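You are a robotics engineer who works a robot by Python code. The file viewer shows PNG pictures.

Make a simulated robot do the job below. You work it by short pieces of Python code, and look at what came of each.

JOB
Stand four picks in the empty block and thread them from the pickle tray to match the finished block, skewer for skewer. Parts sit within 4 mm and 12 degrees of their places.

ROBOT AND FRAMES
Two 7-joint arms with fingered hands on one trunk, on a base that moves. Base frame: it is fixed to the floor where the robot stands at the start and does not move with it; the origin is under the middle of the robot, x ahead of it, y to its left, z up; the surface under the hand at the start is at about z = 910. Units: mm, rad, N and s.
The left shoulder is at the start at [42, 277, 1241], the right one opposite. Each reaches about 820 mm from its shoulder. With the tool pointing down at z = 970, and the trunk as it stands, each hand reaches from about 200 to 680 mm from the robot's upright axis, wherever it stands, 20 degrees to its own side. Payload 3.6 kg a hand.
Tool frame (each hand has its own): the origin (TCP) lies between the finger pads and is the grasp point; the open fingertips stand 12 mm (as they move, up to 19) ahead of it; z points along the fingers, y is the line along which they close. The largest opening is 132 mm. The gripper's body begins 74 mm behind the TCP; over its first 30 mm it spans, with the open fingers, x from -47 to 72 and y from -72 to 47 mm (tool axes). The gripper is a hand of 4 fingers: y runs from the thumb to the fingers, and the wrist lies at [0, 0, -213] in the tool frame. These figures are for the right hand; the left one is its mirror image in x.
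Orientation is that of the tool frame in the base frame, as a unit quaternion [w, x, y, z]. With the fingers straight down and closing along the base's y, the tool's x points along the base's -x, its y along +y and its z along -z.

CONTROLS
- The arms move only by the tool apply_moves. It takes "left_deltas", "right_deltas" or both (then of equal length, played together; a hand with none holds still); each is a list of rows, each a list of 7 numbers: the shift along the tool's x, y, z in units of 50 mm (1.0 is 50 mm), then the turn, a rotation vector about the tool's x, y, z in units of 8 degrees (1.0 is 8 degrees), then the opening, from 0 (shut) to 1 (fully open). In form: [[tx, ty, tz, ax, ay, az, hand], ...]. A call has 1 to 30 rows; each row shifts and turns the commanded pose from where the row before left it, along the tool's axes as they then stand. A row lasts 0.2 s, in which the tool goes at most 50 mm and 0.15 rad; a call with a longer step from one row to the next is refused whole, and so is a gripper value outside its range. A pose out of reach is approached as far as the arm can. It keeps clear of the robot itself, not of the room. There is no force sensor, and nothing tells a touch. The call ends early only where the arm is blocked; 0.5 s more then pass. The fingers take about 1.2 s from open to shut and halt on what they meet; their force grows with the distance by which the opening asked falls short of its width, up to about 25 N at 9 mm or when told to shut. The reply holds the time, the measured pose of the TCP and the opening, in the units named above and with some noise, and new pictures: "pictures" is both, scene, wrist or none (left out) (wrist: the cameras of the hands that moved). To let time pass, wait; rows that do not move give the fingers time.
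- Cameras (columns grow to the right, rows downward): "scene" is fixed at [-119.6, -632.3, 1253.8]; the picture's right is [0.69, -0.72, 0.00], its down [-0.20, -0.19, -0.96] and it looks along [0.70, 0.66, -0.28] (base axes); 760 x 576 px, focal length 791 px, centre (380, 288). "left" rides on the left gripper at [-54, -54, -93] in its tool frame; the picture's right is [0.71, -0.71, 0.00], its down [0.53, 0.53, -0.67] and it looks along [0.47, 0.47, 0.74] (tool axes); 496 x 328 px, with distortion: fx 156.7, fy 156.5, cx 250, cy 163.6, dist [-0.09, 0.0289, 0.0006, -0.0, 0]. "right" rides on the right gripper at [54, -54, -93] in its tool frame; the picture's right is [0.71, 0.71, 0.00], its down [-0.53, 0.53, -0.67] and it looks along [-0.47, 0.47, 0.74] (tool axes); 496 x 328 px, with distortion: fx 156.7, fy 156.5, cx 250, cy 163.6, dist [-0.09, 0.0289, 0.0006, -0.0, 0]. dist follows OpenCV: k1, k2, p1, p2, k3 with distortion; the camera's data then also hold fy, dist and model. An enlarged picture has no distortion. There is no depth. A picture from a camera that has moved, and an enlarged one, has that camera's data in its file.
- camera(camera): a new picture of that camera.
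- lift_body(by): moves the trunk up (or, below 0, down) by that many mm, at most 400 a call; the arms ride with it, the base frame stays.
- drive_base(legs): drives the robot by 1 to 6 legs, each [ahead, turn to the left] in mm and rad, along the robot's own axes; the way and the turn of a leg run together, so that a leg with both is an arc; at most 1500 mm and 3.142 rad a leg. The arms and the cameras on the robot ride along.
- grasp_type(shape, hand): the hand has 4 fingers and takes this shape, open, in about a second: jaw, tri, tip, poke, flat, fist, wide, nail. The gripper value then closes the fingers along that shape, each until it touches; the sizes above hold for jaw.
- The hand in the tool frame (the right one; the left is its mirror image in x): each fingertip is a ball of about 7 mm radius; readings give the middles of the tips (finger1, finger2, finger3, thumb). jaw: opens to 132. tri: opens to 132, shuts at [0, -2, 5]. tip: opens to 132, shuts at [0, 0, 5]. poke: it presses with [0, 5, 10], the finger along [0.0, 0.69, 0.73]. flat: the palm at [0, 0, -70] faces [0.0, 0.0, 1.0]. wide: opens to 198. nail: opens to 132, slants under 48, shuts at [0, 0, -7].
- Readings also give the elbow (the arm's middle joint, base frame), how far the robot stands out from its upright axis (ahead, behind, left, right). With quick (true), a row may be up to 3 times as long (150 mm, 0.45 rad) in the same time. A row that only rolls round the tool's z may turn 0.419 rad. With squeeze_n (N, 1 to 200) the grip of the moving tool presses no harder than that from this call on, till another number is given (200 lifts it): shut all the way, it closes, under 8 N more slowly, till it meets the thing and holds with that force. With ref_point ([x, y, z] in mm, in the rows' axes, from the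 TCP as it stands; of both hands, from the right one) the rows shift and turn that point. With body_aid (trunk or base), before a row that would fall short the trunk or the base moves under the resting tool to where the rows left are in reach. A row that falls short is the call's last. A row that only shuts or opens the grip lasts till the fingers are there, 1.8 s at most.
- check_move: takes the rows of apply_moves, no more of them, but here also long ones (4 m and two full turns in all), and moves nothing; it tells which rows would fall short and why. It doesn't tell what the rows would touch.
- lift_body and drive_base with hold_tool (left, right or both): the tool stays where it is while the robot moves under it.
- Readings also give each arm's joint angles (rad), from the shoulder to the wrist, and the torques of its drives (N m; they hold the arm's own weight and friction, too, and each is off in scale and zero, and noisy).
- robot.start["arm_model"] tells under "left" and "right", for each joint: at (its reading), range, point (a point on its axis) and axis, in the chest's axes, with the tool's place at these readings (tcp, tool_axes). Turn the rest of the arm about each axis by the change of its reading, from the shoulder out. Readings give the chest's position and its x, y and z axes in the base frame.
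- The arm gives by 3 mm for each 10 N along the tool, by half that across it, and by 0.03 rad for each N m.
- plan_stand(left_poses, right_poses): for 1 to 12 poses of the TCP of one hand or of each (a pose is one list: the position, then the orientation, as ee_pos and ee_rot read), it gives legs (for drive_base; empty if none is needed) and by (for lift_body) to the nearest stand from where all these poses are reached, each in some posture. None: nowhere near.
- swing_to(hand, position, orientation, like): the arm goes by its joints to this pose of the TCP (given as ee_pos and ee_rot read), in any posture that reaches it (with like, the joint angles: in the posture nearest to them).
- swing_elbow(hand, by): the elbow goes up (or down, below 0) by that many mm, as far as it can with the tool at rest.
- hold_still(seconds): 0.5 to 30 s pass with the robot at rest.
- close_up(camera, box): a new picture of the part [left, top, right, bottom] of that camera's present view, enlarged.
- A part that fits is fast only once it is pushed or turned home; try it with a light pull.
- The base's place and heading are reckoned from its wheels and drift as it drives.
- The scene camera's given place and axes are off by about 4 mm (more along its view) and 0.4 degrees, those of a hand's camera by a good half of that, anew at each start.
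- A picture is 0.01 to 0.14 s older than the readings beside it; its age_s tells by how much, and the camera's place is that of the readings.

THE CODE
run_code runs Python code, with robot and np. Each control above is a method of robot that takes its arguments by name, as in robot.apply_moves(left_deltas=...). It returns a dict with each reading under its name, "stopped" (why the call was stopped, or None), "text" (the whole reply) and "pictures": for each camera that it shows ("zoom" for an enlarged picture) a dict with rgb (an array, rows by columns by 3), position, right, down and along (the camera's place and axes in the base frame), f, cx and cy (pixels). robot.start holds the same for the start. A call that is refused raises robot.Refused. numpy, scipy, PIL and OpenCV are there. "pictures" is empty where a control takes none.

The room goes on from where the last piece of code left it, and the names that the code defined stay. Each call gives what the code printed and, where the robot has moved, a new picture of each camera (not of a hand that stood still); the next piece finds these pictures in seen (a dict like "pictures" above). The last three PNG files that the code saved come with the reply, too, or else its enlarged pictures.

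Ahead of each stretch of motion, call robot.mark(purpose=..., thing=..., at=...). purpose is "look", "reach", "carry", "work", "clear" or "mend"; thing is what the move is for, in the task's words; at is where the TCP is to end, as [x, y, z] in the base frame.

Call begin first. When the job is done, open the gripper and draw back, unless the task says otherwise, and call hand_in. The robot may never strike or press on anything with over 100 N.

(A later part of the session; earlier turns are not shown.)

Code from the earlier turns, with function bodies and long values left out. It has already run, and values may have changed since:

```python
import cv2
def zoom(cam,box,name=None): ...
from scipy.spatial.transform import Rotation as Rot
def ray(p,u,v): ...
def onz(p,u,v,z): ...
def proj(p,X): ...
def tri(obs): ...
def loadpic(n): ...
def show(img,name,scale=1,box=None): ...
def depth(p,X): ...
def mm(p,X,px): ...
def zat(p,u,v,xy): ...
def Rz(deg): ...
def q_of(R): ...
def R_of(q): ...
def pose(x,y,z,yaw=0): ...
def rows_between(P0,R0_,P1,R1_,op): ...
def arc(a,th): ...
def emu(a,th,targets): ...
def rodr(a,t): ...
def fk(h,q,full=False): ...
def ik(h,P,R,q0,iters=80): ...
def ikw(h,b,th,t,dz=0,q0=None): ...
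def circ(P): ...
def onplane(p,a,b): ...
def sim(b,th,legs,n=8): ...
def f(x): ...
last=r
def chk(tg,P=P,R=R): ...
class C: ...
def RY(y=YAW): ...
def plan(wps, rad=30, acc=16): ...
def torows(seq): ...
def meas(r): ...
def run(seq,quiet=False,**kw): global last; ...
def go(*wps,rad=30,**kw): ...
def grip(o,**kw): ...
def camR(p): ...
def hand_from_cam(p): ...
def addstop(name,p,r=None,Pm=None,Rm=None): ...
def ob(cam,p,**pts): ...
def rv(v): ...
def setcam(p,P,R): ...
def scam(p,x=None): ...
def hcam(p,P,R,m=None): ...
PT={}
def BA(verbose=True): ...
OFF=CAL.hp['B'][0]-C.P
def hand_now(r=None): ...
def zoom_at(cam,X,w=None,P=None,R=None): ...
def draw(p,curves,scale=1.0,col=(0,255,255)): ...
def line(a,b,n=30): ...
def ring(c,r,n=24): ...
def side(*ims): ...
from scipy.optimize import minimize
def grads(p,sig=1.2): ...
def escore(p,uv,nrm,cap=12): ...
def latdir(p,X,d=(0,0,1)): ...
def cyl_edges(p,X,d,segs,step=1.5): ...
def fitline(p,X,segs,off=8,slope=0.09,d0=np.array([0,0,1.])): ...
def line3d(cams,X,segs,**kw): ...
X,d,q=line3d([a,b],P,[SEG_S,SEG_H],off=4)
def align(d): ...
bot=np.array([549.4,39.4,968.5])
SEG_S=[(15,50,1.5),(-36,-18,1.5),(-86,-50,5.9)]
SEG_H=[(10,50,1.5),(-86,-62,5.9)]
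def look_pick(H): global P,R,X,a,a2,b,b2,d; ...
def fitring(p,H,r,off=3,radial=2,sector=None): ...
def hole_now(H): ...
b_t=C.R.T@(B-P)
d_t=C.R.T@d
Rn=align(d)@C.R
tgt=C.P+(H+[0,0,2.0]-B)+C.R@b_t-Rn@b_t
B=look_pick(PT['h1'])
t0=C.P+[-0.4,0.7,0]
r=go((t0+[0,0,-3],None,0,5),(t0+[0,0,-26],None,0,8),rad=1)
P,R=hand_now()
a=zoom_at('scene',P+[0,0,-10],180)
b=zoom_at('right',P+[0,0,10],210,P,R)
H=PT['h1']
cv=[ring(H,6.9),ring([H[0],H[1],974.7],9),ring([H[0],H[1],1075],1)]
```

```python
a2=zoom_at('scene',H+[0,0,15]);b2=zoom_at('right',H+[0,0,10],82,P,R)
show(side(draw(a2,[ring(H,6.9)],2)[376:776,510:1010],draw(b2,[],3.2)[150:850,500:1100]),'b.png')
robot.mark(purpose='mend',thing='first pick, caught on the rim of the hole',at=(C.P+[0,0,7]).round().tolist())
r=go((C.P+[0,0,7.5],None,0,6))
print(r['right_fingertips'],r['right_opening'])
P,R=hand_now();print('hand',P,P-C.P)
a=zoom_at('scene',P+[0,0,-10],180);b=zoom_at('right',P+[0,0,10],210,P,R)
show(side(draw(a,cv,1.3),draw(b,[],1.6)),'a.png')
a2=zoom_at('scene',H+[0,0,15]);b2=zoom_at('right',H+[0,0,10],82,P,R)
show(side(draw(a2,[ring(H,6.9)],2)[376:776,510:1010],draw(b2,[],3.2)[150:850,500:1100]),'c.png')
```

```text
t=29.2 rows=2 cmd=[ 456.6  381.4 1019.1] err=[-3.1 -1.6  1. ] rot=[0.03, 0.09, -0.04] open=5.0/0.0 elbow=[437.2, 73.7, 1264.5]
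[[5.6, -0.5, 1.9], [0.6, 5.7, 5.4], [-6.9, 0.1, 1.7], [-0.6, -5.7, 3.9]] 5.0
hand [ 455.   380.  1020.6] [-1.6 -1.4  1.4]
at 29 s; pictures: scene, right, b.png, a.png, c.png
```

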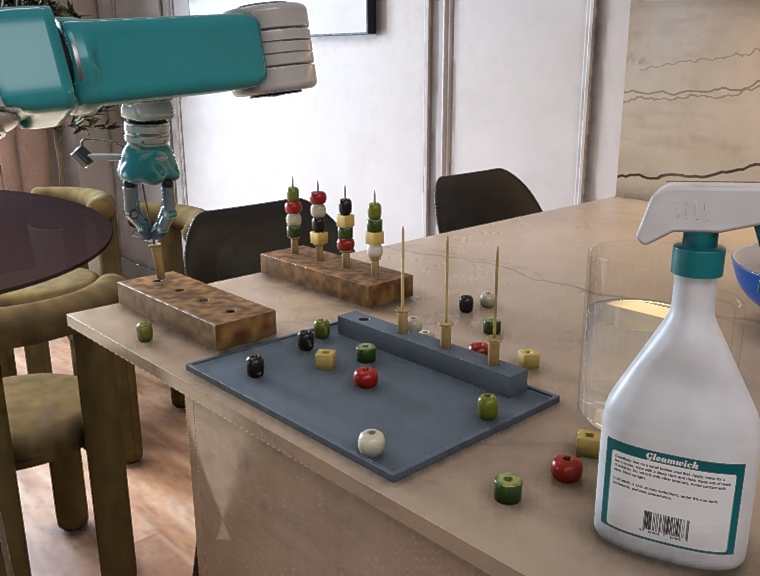

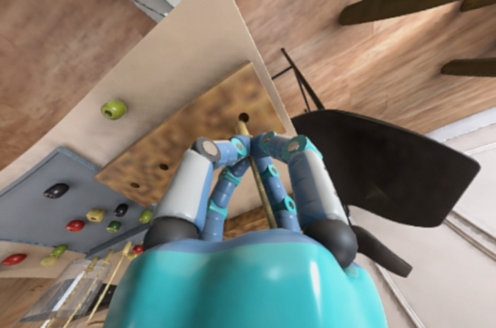

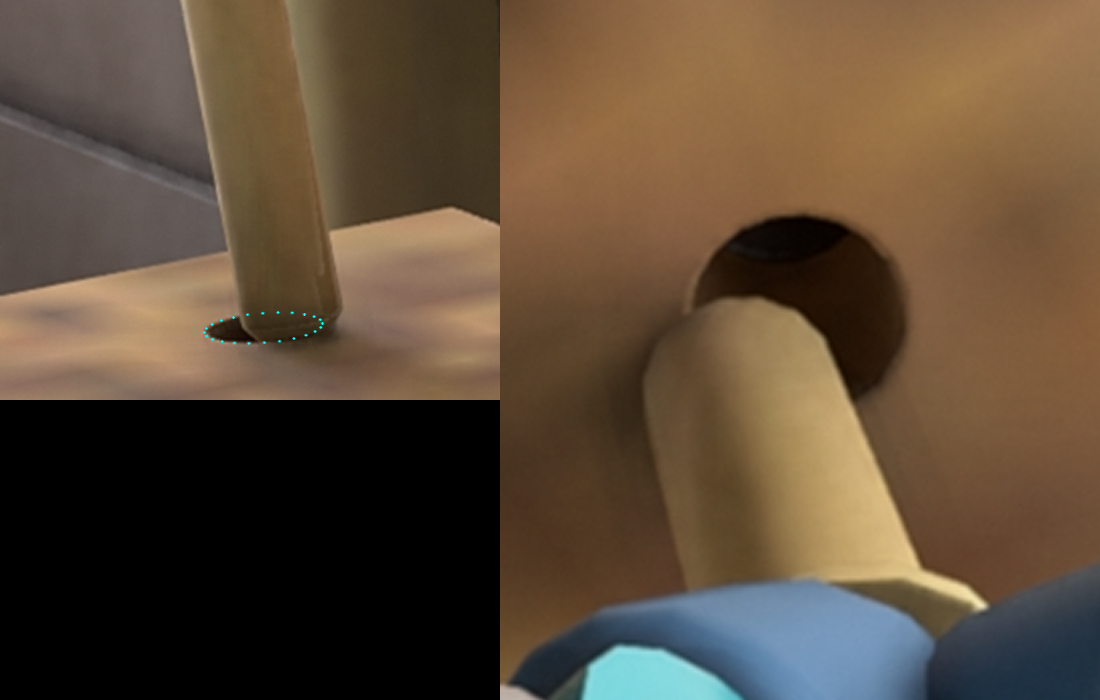

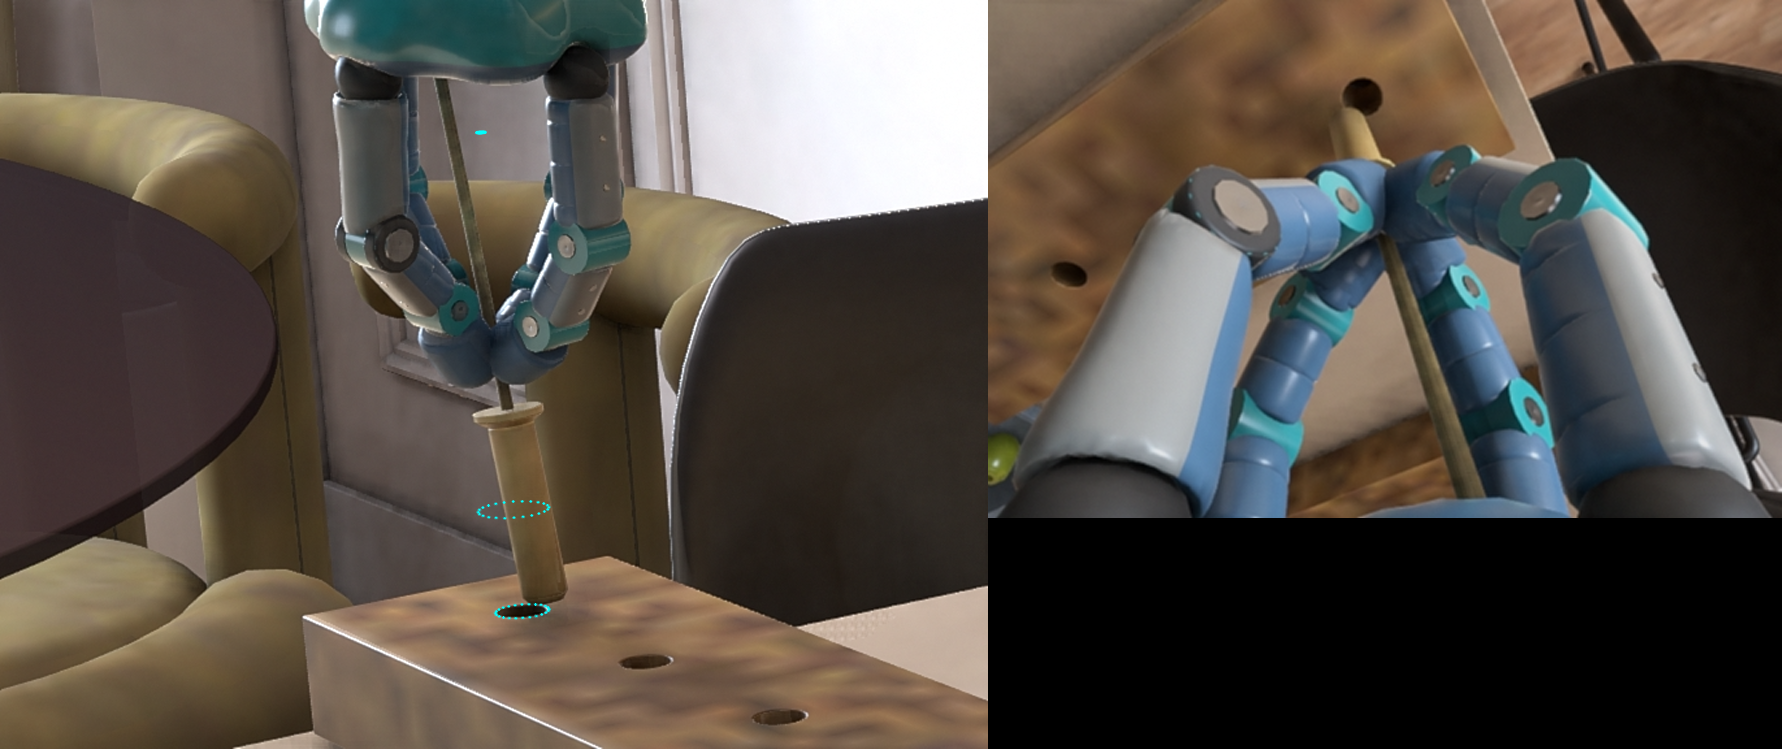

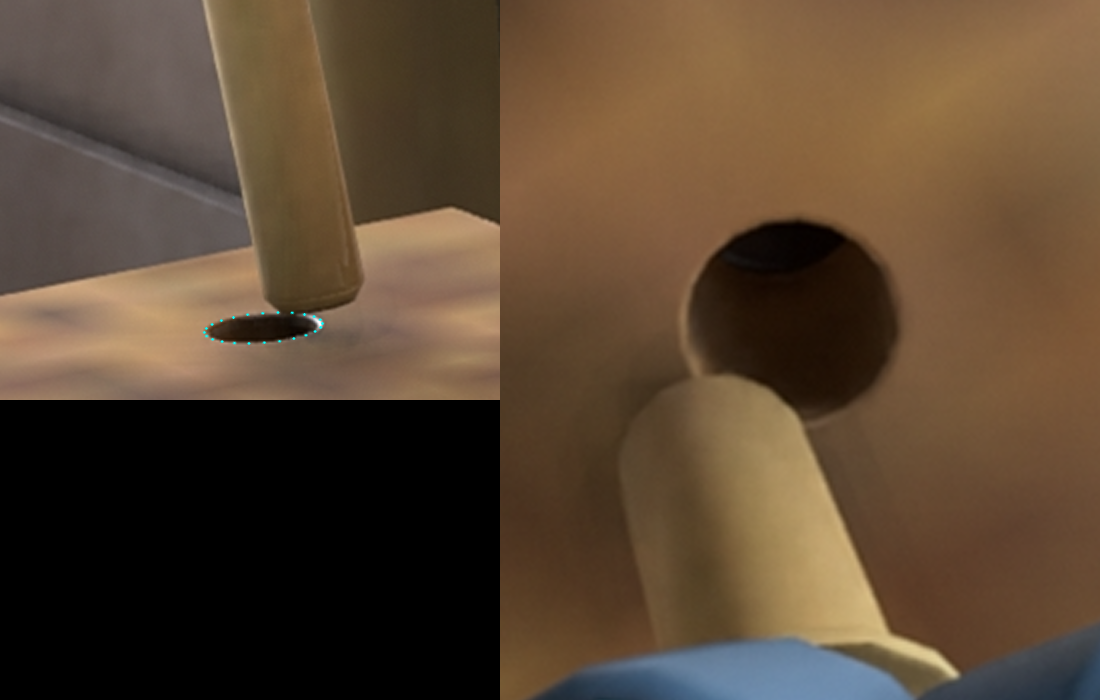

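```python
def fit_pick(X0,d0,sb,off=3,slope=0.04,save=True):
    # sb: distance from X0 down to the handle's bottom
    global X,d
    ss=[(15,min(65,142-sb),1.5),(-sb+4,-sb+42,5.9)];sh=[(10,min(55,142-sb),1.5),(-sb+4,-sb+28,5.9)]
    X,d,q=line3d2([a,b],X0,d0,[ss,sh],off,slope)
    if save: show(side(draw(a,[cyl_edges(a,X,d,ss,4)[0]],1.3),draw(b,[cyl_edges(b,X,d,sh,4)[0]],1.6)),'a.png')
    return X,d,q
def line3d2(cams,X0,d0,segs,off,slope):
    f=[fitline(p,X0,sg,off=off,slope=slope,d0=d0) for p,sg in zip(cams,segs)]
    A=np.array([v[0] for v in f]+[d0]);Xn=X0+np.linalg.solve(A,[v[1] for v in f]+[0]);dd=d0+np.linalg.solve(A,[v[2] for v in f]+[0])
    return Xn,dd/np.linalg.norm(dd),[round(float(v[3]),2) for v in f]
print(fit_pick(P,np.array([0,0.12,0.993]),69,4,0.06),np.degrees(d[:2]))
print('collar',zat(a,508/1.3,409/1.3,X-18*d),'bottom',zat(a,545/1.3,598/1.3,X-69*d))
print('in tool',R.T@(X-P),np.degrees(R.T@d))
for rr in (6.2,6.4,6.6,6.8,7.0): print(rr,np.round(fitring(b2,H,rr,2,2)[1:],2).tolist())
```

```text
(array([ 454.3,  380.1, 1020.6]), array([-0. ,  0.1,  1. ]), [0.46, 0.55]) [-2.8  7.6]
collar [ 455.4  377.6 1002. ] bottom [457.7 371.  951.4]
in tool [ 0.2 -0.6  0. ] [ 13.1   0.3 -55.8]
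6.2 [-0.33, 0.01, 0.51]
6.4 [-0.34, -0.11, 0.5]
6.6 [-0.28, -0.15, 0.45]
6.8 [-0.67, -0.63, 0.4]
7.0 [-0.6, -0.89, 0.36]
at 29 s; pictures: a.png
```

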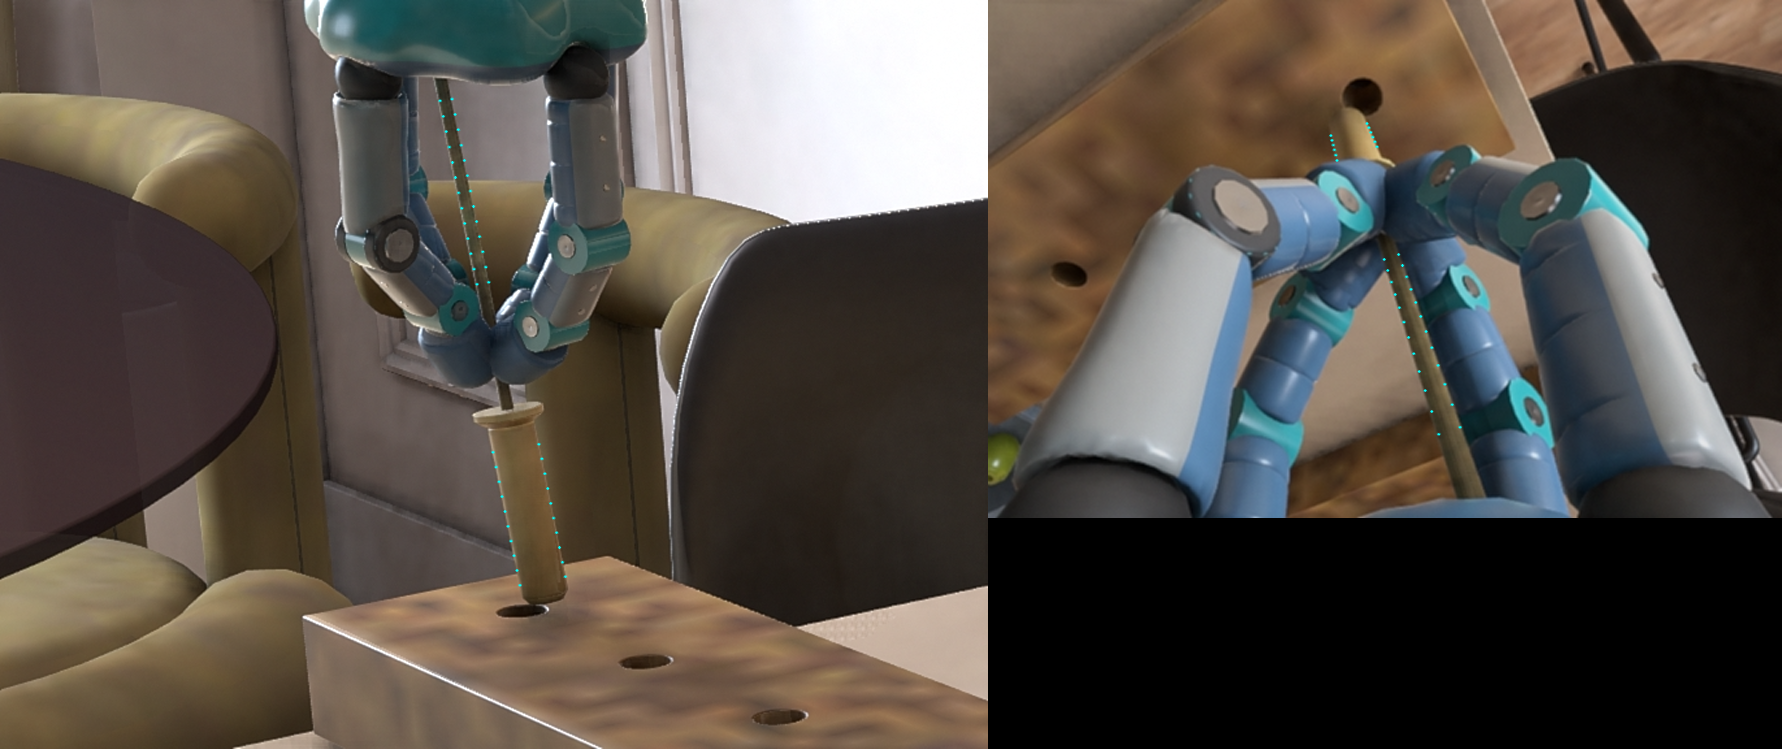

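```python
B=np.array([457.7,371,951.4]);H=np.array([455.2,379.1,946.85])
def place_bottom(B,d,T,full=1.0):
    bt=C.R.T@(B-P);A=Rot.from_matrix(align(d)).as_rotvec()*full
    Rn=Rot.from_rotvec(A).as_matrix()@C.R
    return C.P+(np.array(T)-B)+C.R@bt-Rn@bt,Rn
def fit_handle(p,B,d,s0=2.5,s1=20,off=2.5):
    n=latdir(p,B,d);t=proj(p,B+n)-proj(p,B);t/=np.linalg.norm(t);out=[]
    for sg in (1,-1):
        xs=np.arange(5.9-off,5.9+off,0.05);ss=np.arange(s0,s1,0.5)
        sc=[escore(p,proj(p,B+ss[:,None]*d+sg*x*n),np.tile(t,(len(ss),1))) for x in xs];out.append((xs,np.array(sc)))
    xs,s1_=out[0];s2_=out[1][1];M=s1_[:,None]+s2_[None,:];W=xs[:,None]+xs[None,:]
    M[np.abs(W-11.8)>0.5]=0;i,j=np.unravel_index(M.argmax(),M.shape)
    return n,(xs[i]-xs[j])/2,W[i,j],M[i,j]/2
def look_pick(Hk,sb,dexp=np.array([0,0,1.]),Bexp=None,off=2.5):
    global a,b,a2,b2,P,R,B,H
    P,R=hand_now();print('hand',P,P-C.P,last['right_fingertips'])
    a=zoom_at('scene',P+[0,0,-10],180);b=zoom_at('right',P+[0,0,10],210,P,R)
    X,d,q=fit_pick(P,dexp,sb,4,0.07,False);B=X-sb*d
    a2=zoom_at('scene',Hk+[0,0,15]);b2=zoom_at('right',Hk+[0,0,10],82,P,R)
    s0=max(2.5,Hk[2]+3-B[2])
    f=[fit_handle(p,B,d,s0,s0+16) for p in (a2,b2)];A=np.array([v[0][:2] for v in f])
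    B=B+np.r_[np.linalg.solve(A,[v[1] for v in f]),0]
    g=fitring(b2,Hk,6.5,2.5,2.4)
    H=Hk+np.r_[np.linalg.solve(A,[0.1,g[1]]),0]
    print('tilt',np.round(np.degrees(d[:2]),2).tolist(),'in tool',np.round(np.degrees((R.T@d)[:2]),1).tolist(),q,'handle',[np.round(v[1:],2).tolist() for v in f],'ring',np.round(g[1:],2).tolist())
    print('bottom',B,'hole',H,'hole-bottom',np.round(H-B,2).tolist())
    E=lambda p:cyl_edges(p,B,d,[(1,30,5.9)],3)[0]
    show(side(draw(a2,[E(a2),ring(H,6.5)],3)[600:1200,840:1440],draw(b2,[E(b2),ring(H+g[2]*np.cross([0,0,1],g[0]),6.5)],3.2)[200:800,500:1100]),'a.png')
    return d
tgt,Rn=place_bottom(B,d,H+[0,0,1.8])
robot.mark(purpose='mend',thing='first pick, straightened over its hole',at=tgt.round().tolist())
r=go((tgt,Rn,0,14),squeeze_n=5)
d=look_pick(PT['h1'],69.8)
```

```text
t=30.5 rows=4 cmd=[ 457.5  380.3 1017. ] err=[-2.7 -0.5  2. ] rot=[0.09, 0.11, -0.05] open=4.8/0.0 elbow=[433.7, 44.2, 1251.9]
hand [ 456.5  380.2 1019.2] [-1.  -0.1  2.1] [[6.9, -0.5, 3.3], [0.6, 5.7, 5.4], [-11.1, -0.2, 3.3], [0.6, -6.9, 5.0]]
tilt [-0.04, 0.79] in tool [13.9, 0.5] [0.5, 0.57] handle [[0.05, 11.6, 0.48], [0.07, 11.65, 0.62]] ring [0.35, -0.85, 0.38]
bottom [456.  378.  949.4] hole [455.6 379.8 946.8] hole-bottom [-0.35, 1.81, -2.54]
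at 31 s; pictures: scene, right, a.png
```

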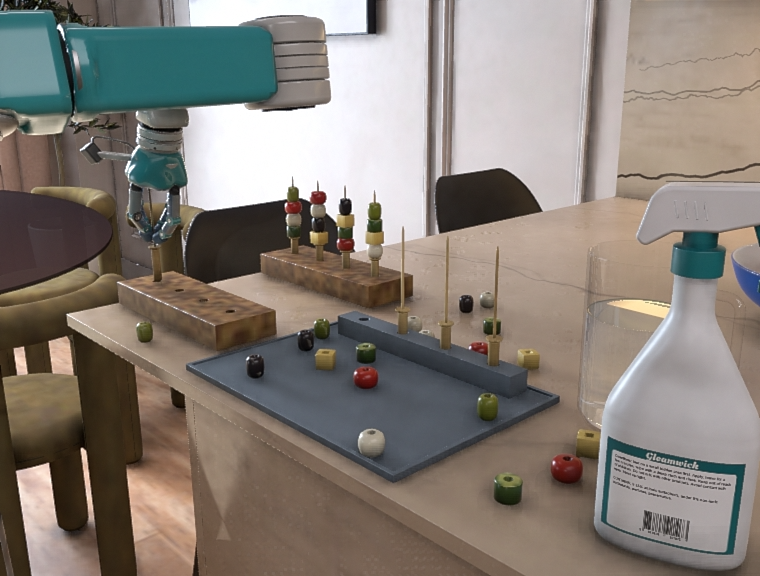

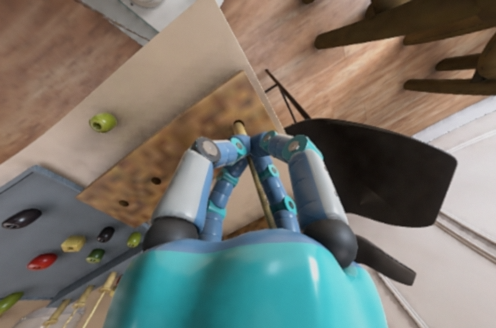

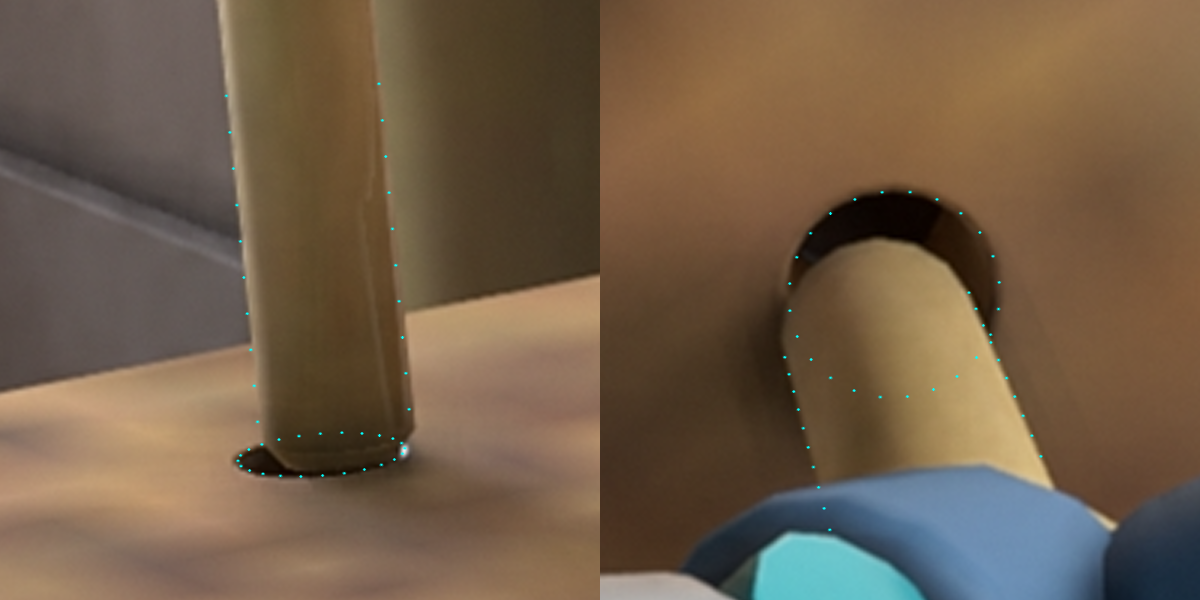

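```python
t0=C.P+[-0.4,2.1,0]
r=run([(t0,C.R,0),(t0+[0,0,-0.5],C.R,0),(t0+[0,0,-2.2],C.R,0),(t0+[0,0,-4],C.R,0)])
d=look_pick(PT['h1'],71.3)
```

```text
t=31.8 rows=4 cmd=[ 457.1  382.4 1013. ] err=[-2.2  0.4  1.8] rot=[0.09, 0.11, -0.05] open=4.8/0.0 elbow=[432.8, 46.9, 1250.5]
hand [ 456.   382.8 1015.5] [-1.1  0.4  2.5] [[7.5, -0.3, 2.8], [0.6, 5.7, 5.4], [-9.8, 0.3, 4.3], [0.6, -6.9, 5.0]]
tilt [0.19, 1.23] in tool [14.3, 0.8] [0.51, 0.63] handle [[0.1, 11.8, 0.49], [0.02, 11.85, 0.58]] ring [0.21, -0.02, 0.33]
bottom [455.8 380.  944.2] hole [455.6 379.7 946.8] hole-bottom [-0.24, -0.31, 2.64]
at 32 s; pictures: scene, right, a.png
```

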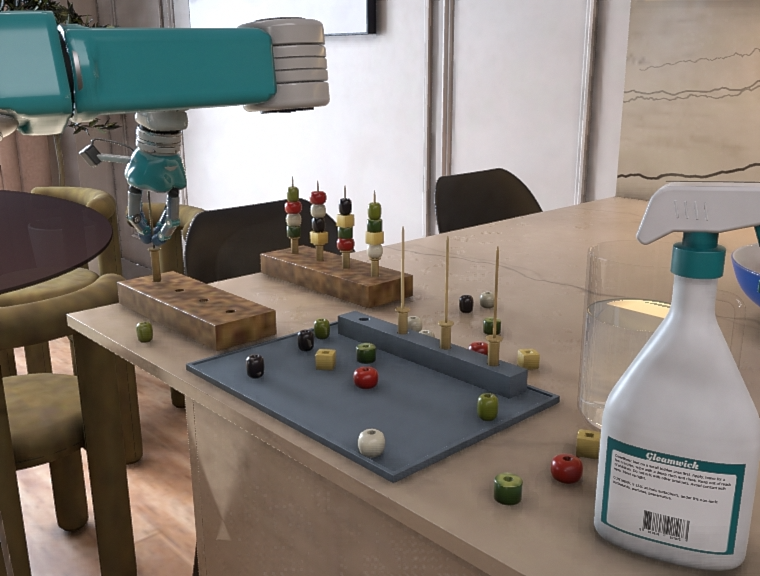

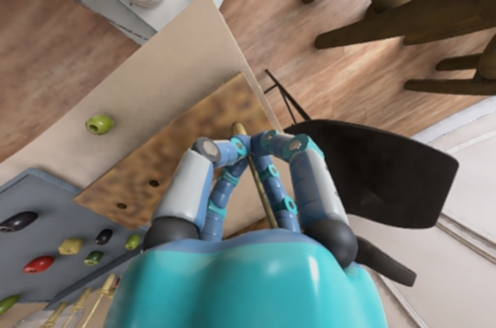

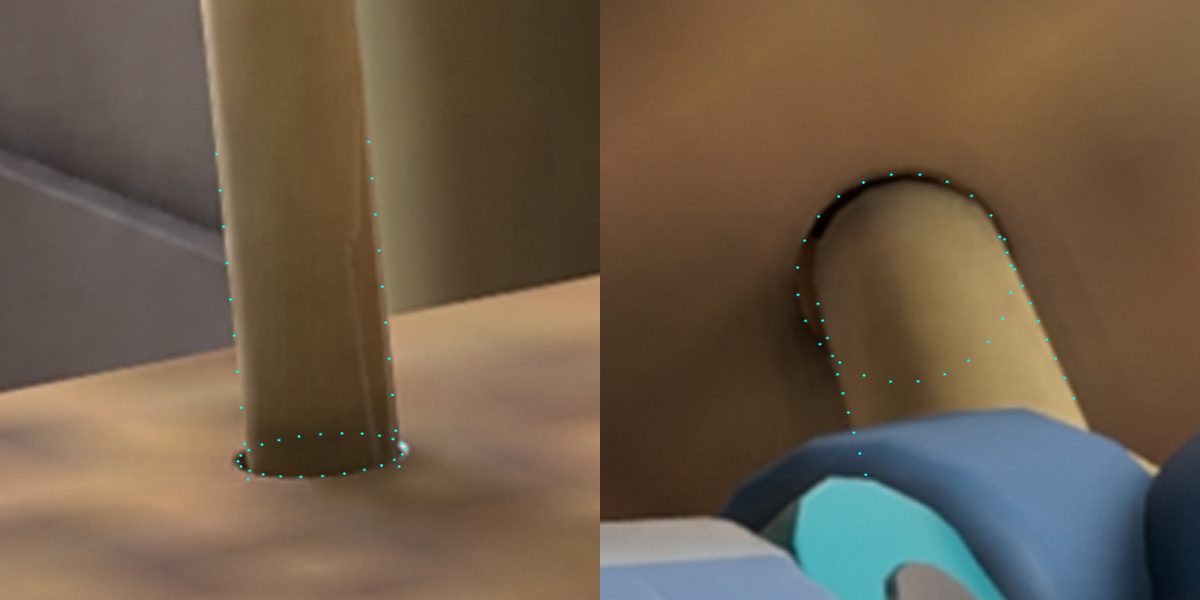

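```python
robot.mark(purpose='carry',thing='first pick, down into its hole',at=(C.P+[0,-1.5,-22]).round().tolist())
r=go((C.P+[-0.3,-1.5,-8],None,0,6),(C.P+[-0.3,-1.7,-22],None,0,6),rad=2)
def seat_view(H):
    global a,b,P,R
    P,R=hand_now();print('hand',P,P-C.P,last['right_fingertips'])
    a=zoom_at('scene',[H[0],H[1],1010],180);b=zoom_at('right',P+[0,0,10],210,P,R)
    cv=[ring(H,6.9),ring([H[0],H[1],974.7],9),ring([H[0],H[1],1075],1)]
    show(side(draw(a,cv,1.5)[:,300:850],draw(b,[],1.6)),'a.png')
seat_view(PT['h1'])
```

```text
t=33.1 rows=4 cmd=[456.8 380.7 991. ] err=[-2.7 -1.   3.7] rot=[0.09, 0.11, -0.05] open=4.3/0.0 elbow=[435.3, 42.8, 1236.6]
hand [455.1 380.1 994.4] [-1.7 -0.6  3.4] [[7.5, -0.3, 2.8], [-0.3, 5.7, 5.9], [-9.8, 0.3, 4.3], [0.6, -6.9, 5.0]]
at 33 s; pictures: scene, right, a.png
```

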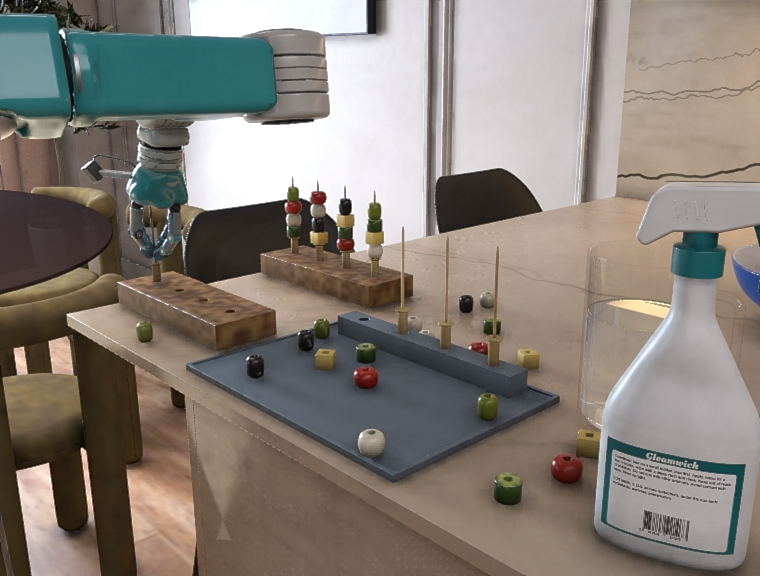

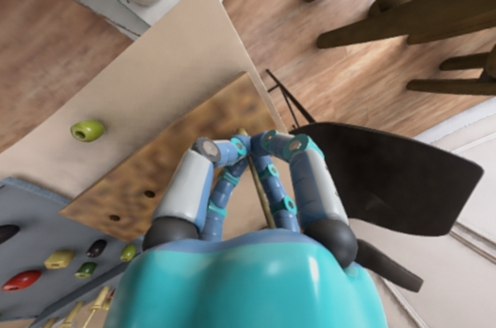

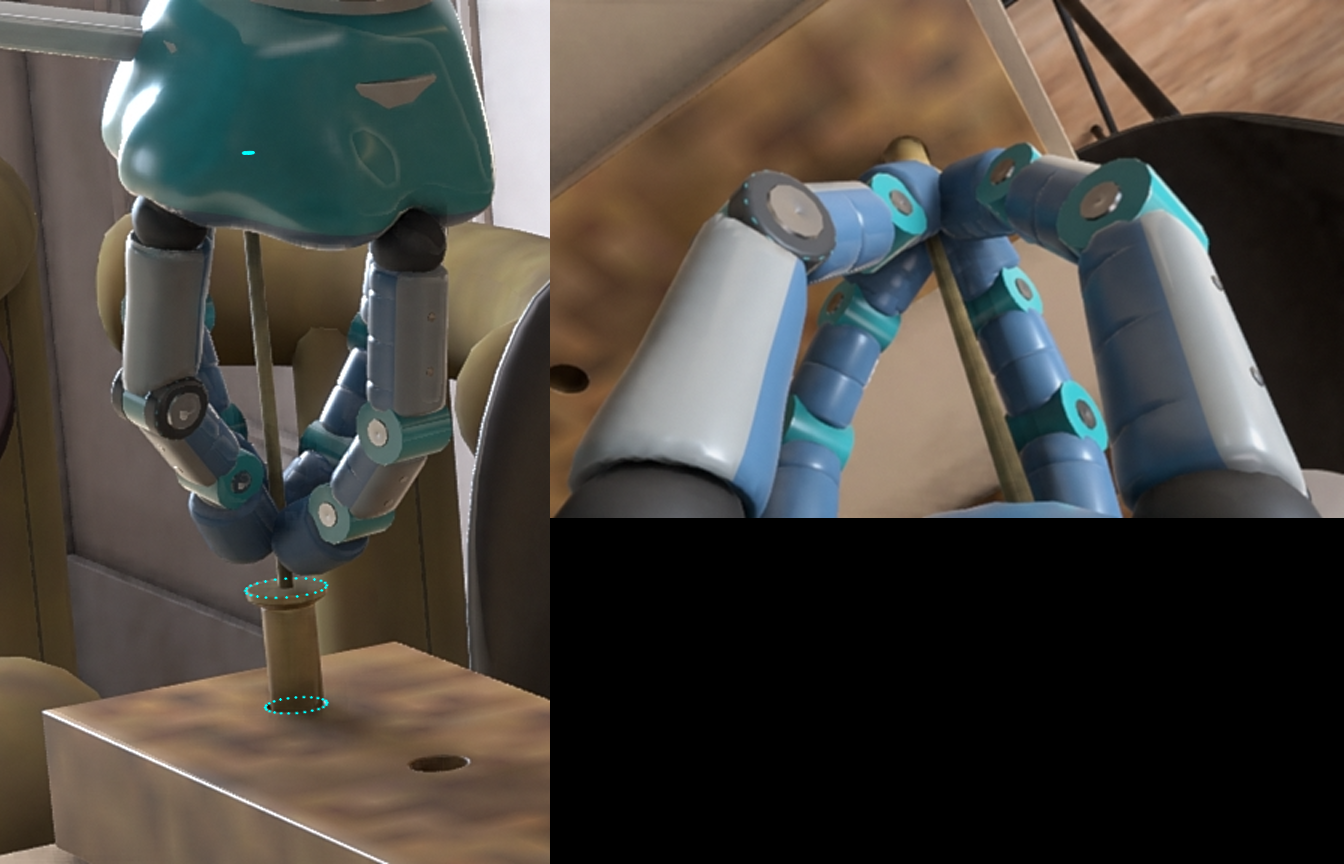

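```python
def collar_pic(H): return zoom_at('scene',[H[0],H[1],965])
def crop(p,X,w=70,h=110,s=3):
    u,v=proj(p,X);u,v=int(u),int(v);im=np.pad(p['rgb'],((200,200),(200,200),(0,0)))
    return cv2.resize(im[v+200-h:v+200+h,u+200-w:u+200+w],None,fx=s,fy=s,interpolation=cv2.INTER_CUBIC)
def vshift(p,q,X,w=45,h=22):
    u,v=proj(p,X);u,v=int(u),int(v)
    A=cv2.resize(p['rgb'][v-h:v+h,u-w:u+w],None,fx=4,fy=4,interpolation=cv2.INTER_CUBIC)
    Bq=cv2.resize(q['rgb'][v-h-25:v+h+25,u-w-10:u+w+10],None,fx=4,fy=4,interpolation=cv2.INTER_CUBIC)
    m=cv2.matchTemplate(Bq,A,cv2.TM_CCOEFF_NORMED);j,i=np.unravel_index(m.argmax(),m.shape)
    return round(mm(p,X,(i/4-10)),2),round(-mm(p,X,(j/4-25)),2),round(float(m.max()),2)
H=PT['h1'];Xc=H+[0,0,24]
c0=collar_pic(H)
robot.mark(purpose='work',thing='first pick: press home and try with a light pull',at=(C.P+[0,0,-2]).round().tolist())
r=run([(C.P+[0,0,-1.2],C.R,0),(C.P+[0,0,-2.2],C.R,0)]);c1=collar_pic(H);print(hand_now()[0]-C.P,vshift(c0,c1,Xc))
r=run([(C.P+[0,0,2.5],C.R,0),(C.P+[0,0,4.8],C.R,0)]);c2=collar_pic(H);print(hand_now()[0]-C.P,vshift(c0,c2,Xc))
show(side(*[crop(c,H+[0,0,22]) for c in (c0,c1,c2)]),'a.png')
```

```text
t=34.0 rows=2 cmd=[456.8 380.7 988.8] err=[-1.7  0.8  4. ] rot=[0.25, 0.12, -0.05] open=4.1/0.0 elbow=[432.2, 46.4, 1237.8]
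[-1.1  1.   4.5] (np.float64(-0.24), np.float64(0.18), 0.98)
t=34.9 rows=2 cmd=[456.8 380.7 993.6] err=[-1.8 -0.7  2.9] rot=[0.09, 0.11, -0.05] open=2.6/0.0 elbow=[434.7, 46.8, 1245.4]
[-0.8 -0.1  3.5] (np.float64(-0.3), np.float64(1.93), 0.95)
at 35 s; pictures: scene, a.png
```

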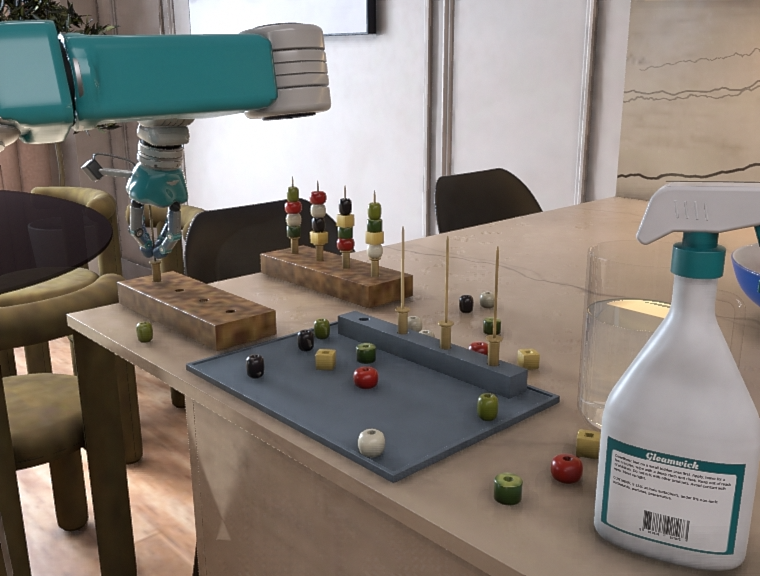

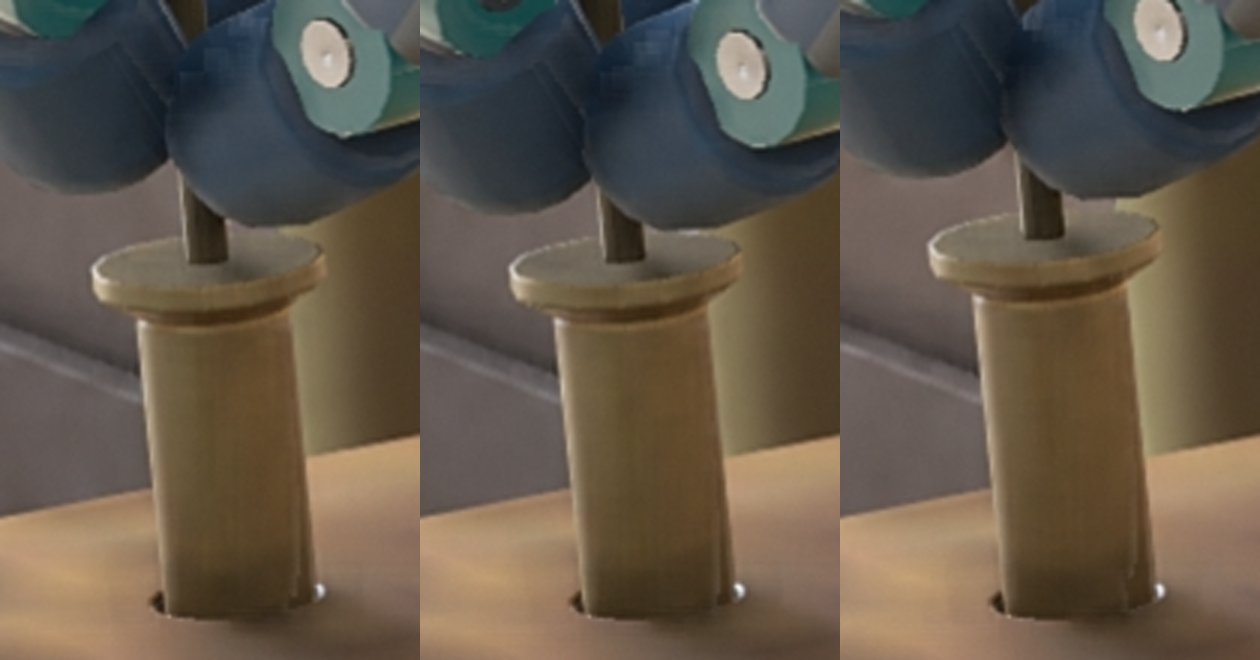

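```python
print(last['right_fingertips'])
z0=C.P.copy()
robot.mark(purpose='work',thing='first pick: lift and press home again',at=(z0+[0,0,-7]).round().tolist())
r=go((z0+[0,0,15],None,0,10),(z0+[0,0,-3],None,0,10),(z0+[0,0,-7.5],None,0,3),rad=0)
c3=collar_pic(H);print(hand_now()[0]-C.P,vshift(c0,c3,Xc),r['right_fingertips'],r['right_joint torques'])
seat_view(H)
show(side(*[crop(c,H+[0,0,22]) for c in (c0,c2,c3)]),'b.png')
```

```text
[[7.1, -0.6, 2.1], [0.2, 6.9, 5.8], [-10.1, 0.3, 4.0], [0.6, -6.9, 5.0]]
t=36.6 rows=6 cmd=[456.8 380.7 986.1] err=[-2.   1.3  3.8] rot=[0.17, 0.04, -0.06] open=3.6/0.0 elbow=[431.9, 46.7, 1240.6]
[-1.   1.4  3.7] (np.float64(-0.3), np.float64(0.18), 0.85) [[7.1, -0.6, 2.1], [0.4, 5.1, 4.5], [-9.0, 1.2, 3.8], [0.6, -6.9, 5.0]] [10.97, 2.87, 4.49, 0.04, -0.1, -0.08, -0.02]
hand [455.8 382.1 989.9] [-1.   1.4  3.7] [[7.1, -0.6, 2.1], [0.4, 5.1, 4.5], [-9.0, 1.2, 3.8], [0.6, -6.9, 5.0]]
at 37 s; pictures: scene, right, a.png, b.png
```

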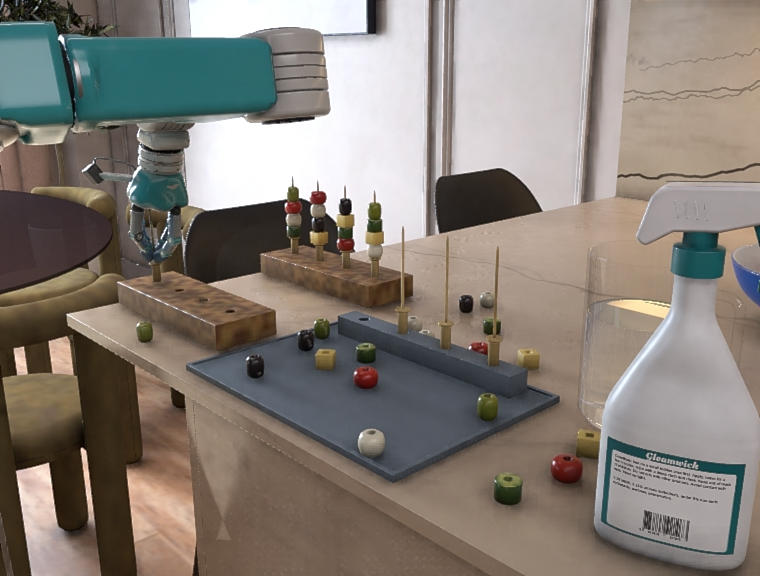

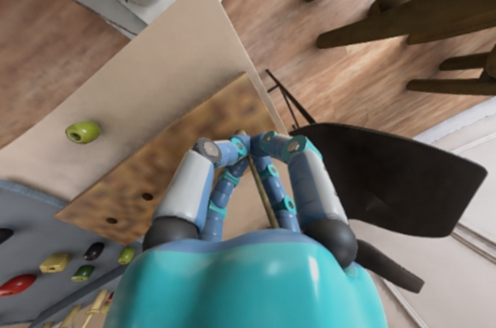

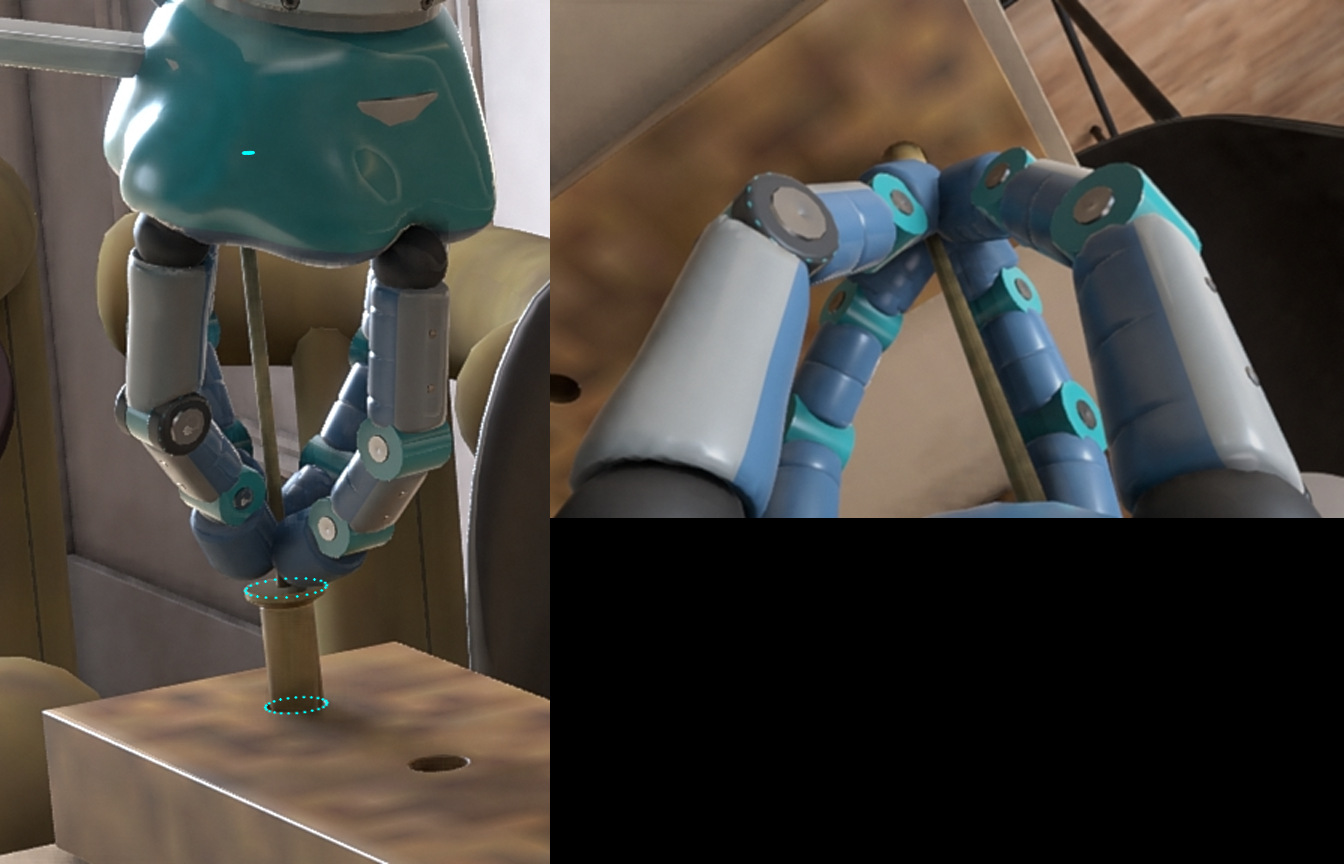

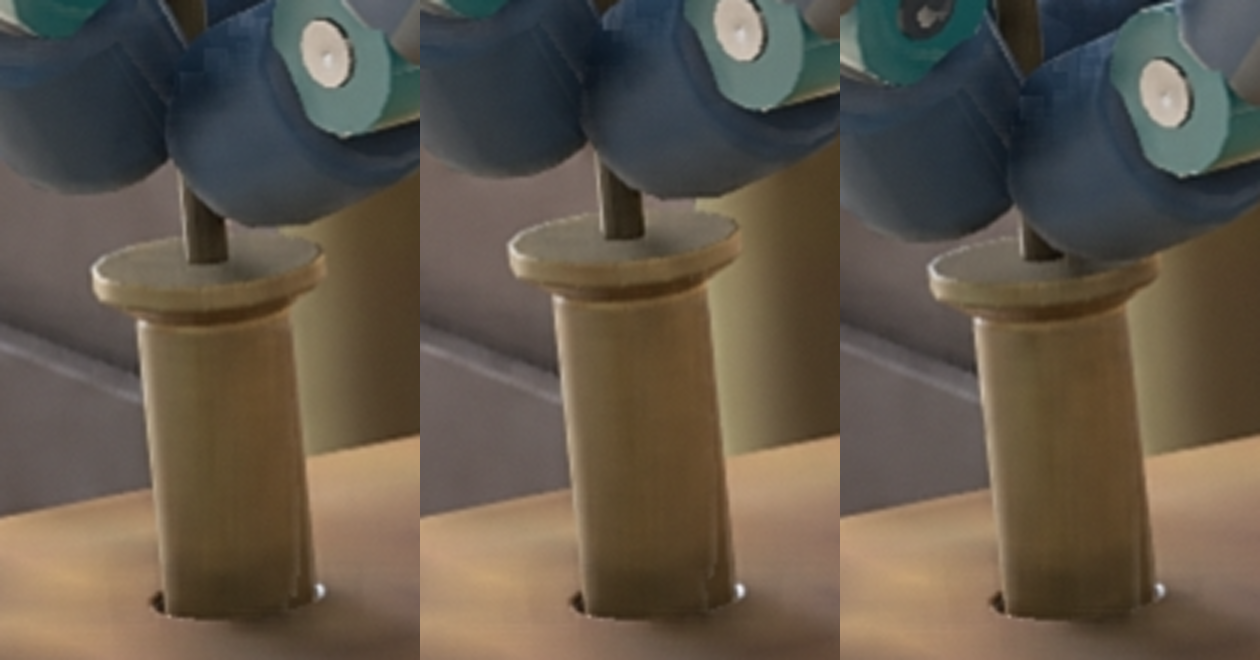

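```python
z1=C.P.copy()
r=run([(z1+[0,-0.5,-2],C.R,0),(z1+[0,-1,-4],C.R,0),(z1+[0,-1,-6],C.R,0)],squeeze_n=12)
c4=collar_pic(H);print(hand_now()[0]-C.P,vshift(c0,c4,H+[0,0,21],45,16),r['right_fingertips'],r['right_joint torques'])
show(side(*[crop(c,H+[0,0,22]) for c in (c0,c3,c4)]),'b.png')
```

```text
t=37.7 rows=3 cmd=[456.8 379.7 980.1] err=[-2.4  1.   5.8] rot=[0.6, -0.16, -0.09] open=4.0/0.0 elbow=[433.1, 46.2, 1237.4]
[-1.3  1.   6.5] (np.float64(-0.72), np.float64(0.24), 0.9) [[6.6, 0.2, 2.4], [0.4, 5.1, 4.5], [-8.2, 0.5, 1.7], [0.3, -5.5, 3.7]] [9.53, 2.96, 2.7, 0.58, 0.08, -0.35, -0.01]
at 38 s; pictures: scene, right, b.png
```

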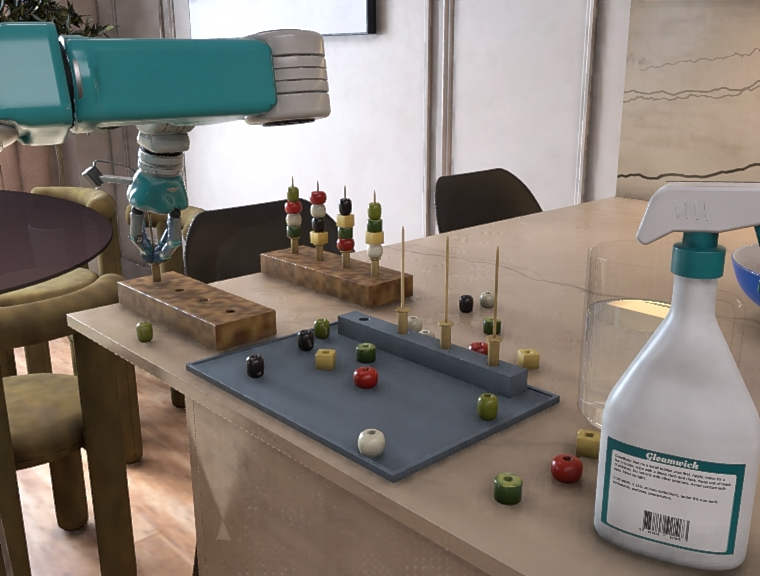

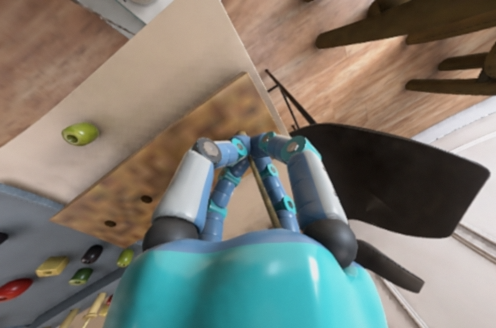

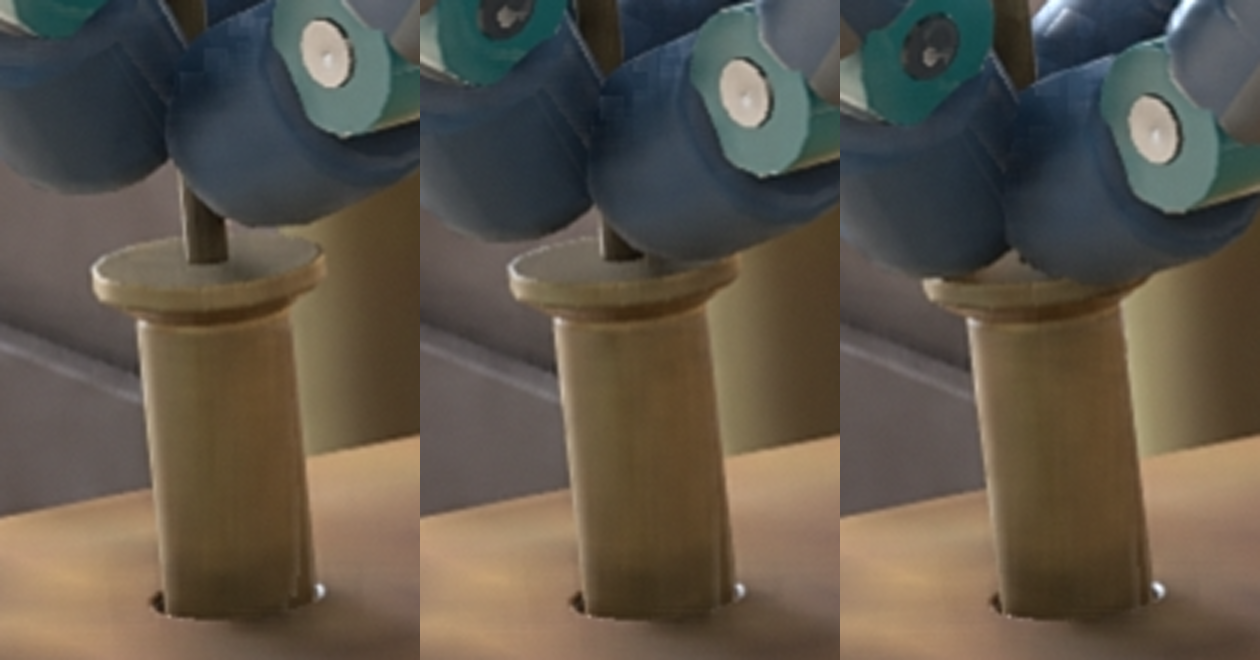

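```python
robot.mark(purpose='clear',thing='first pick',at=[457,380,1095])
r=run([(C.P+[0,0,3.5],C.R,0),(C.P+[0,0,3.5],C.R,24)])
top=np.array([456.8,379.5,1103])
robot.mark(purpose='reach',thing='second pick',at=[548,-22,1003])
OFF=np.array([-1.4,0.8,1.6])
g2=np.array([*PT['t2'][:2],1003])-OFF
r=go((top,None,26,36),(g2+[0,0,102],RY(),26,46),(g2+[0,0,16],None,20,28),rad=[12,12])
def look_shaft(T):
    global a,b,P,R
    P,R=hand_now();print('hand',P,P-C.P,last['right_fingertips'])
    a=zoom_at('scene',P+[0,0,0]);b=zoom_at('right',P+[0,0,10],170,P,R)
    st=T[2]-P[2]
    n,o,sl,q=fitline(b,np.array([T[0],T[1],P[2]]),[(-30,st-8,1.5)],off=3,slope=0.02)
    print('lateral',round(o,2),'slope',round(sl,3),q)
    ax=[line(P+R@[0,0,-70],P+R@[0,0,40],23)]
    show(side(draw(a,ax),draw(b,ax+[ring([T[0],T[1],T[2]-100.3],9)],1.6)),'a.png')
look_shaft(PT['t2'])
p=zoom_at('scene',[455,379,1010],180);show(draw(p,[ring(PT['h1'],6.9),ring([455.35,379.5,974.7],9),ring([455.35,379.5,1075],1)],1.4),'b.png')
```

```text
t=39.3 rows=2 cmd=[456.8 379.7 983.6] err=[-3.7  0.7  1.3] rot=[0.09, 0.11, -0.05] open=23.1/24.0 elbow=[433.4, 47.0, 1238.2]
t=43.3 rows=18 cmd=[ 549.7  -22.5 1017.4] err=[-2.8  2.   2. ] rot=[0.17, 0.16, 0.26] open=19.7/20.0 elbow=[296.0, -154.3, 1294.9]
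hand [ 547.7  -21.4 1019.4] [-2.1  1.1  2. ] [[15.6, 0.3, 5.3], [-0.1, 16.8, 5.2], [-16.6, -0.6, 5.0], [0.1, -17.2, 4.8]]
lateral -0.4 slope -0.005 0.47608845768467317
at 43 s; pictures: scene, right, a.png, b.png
```

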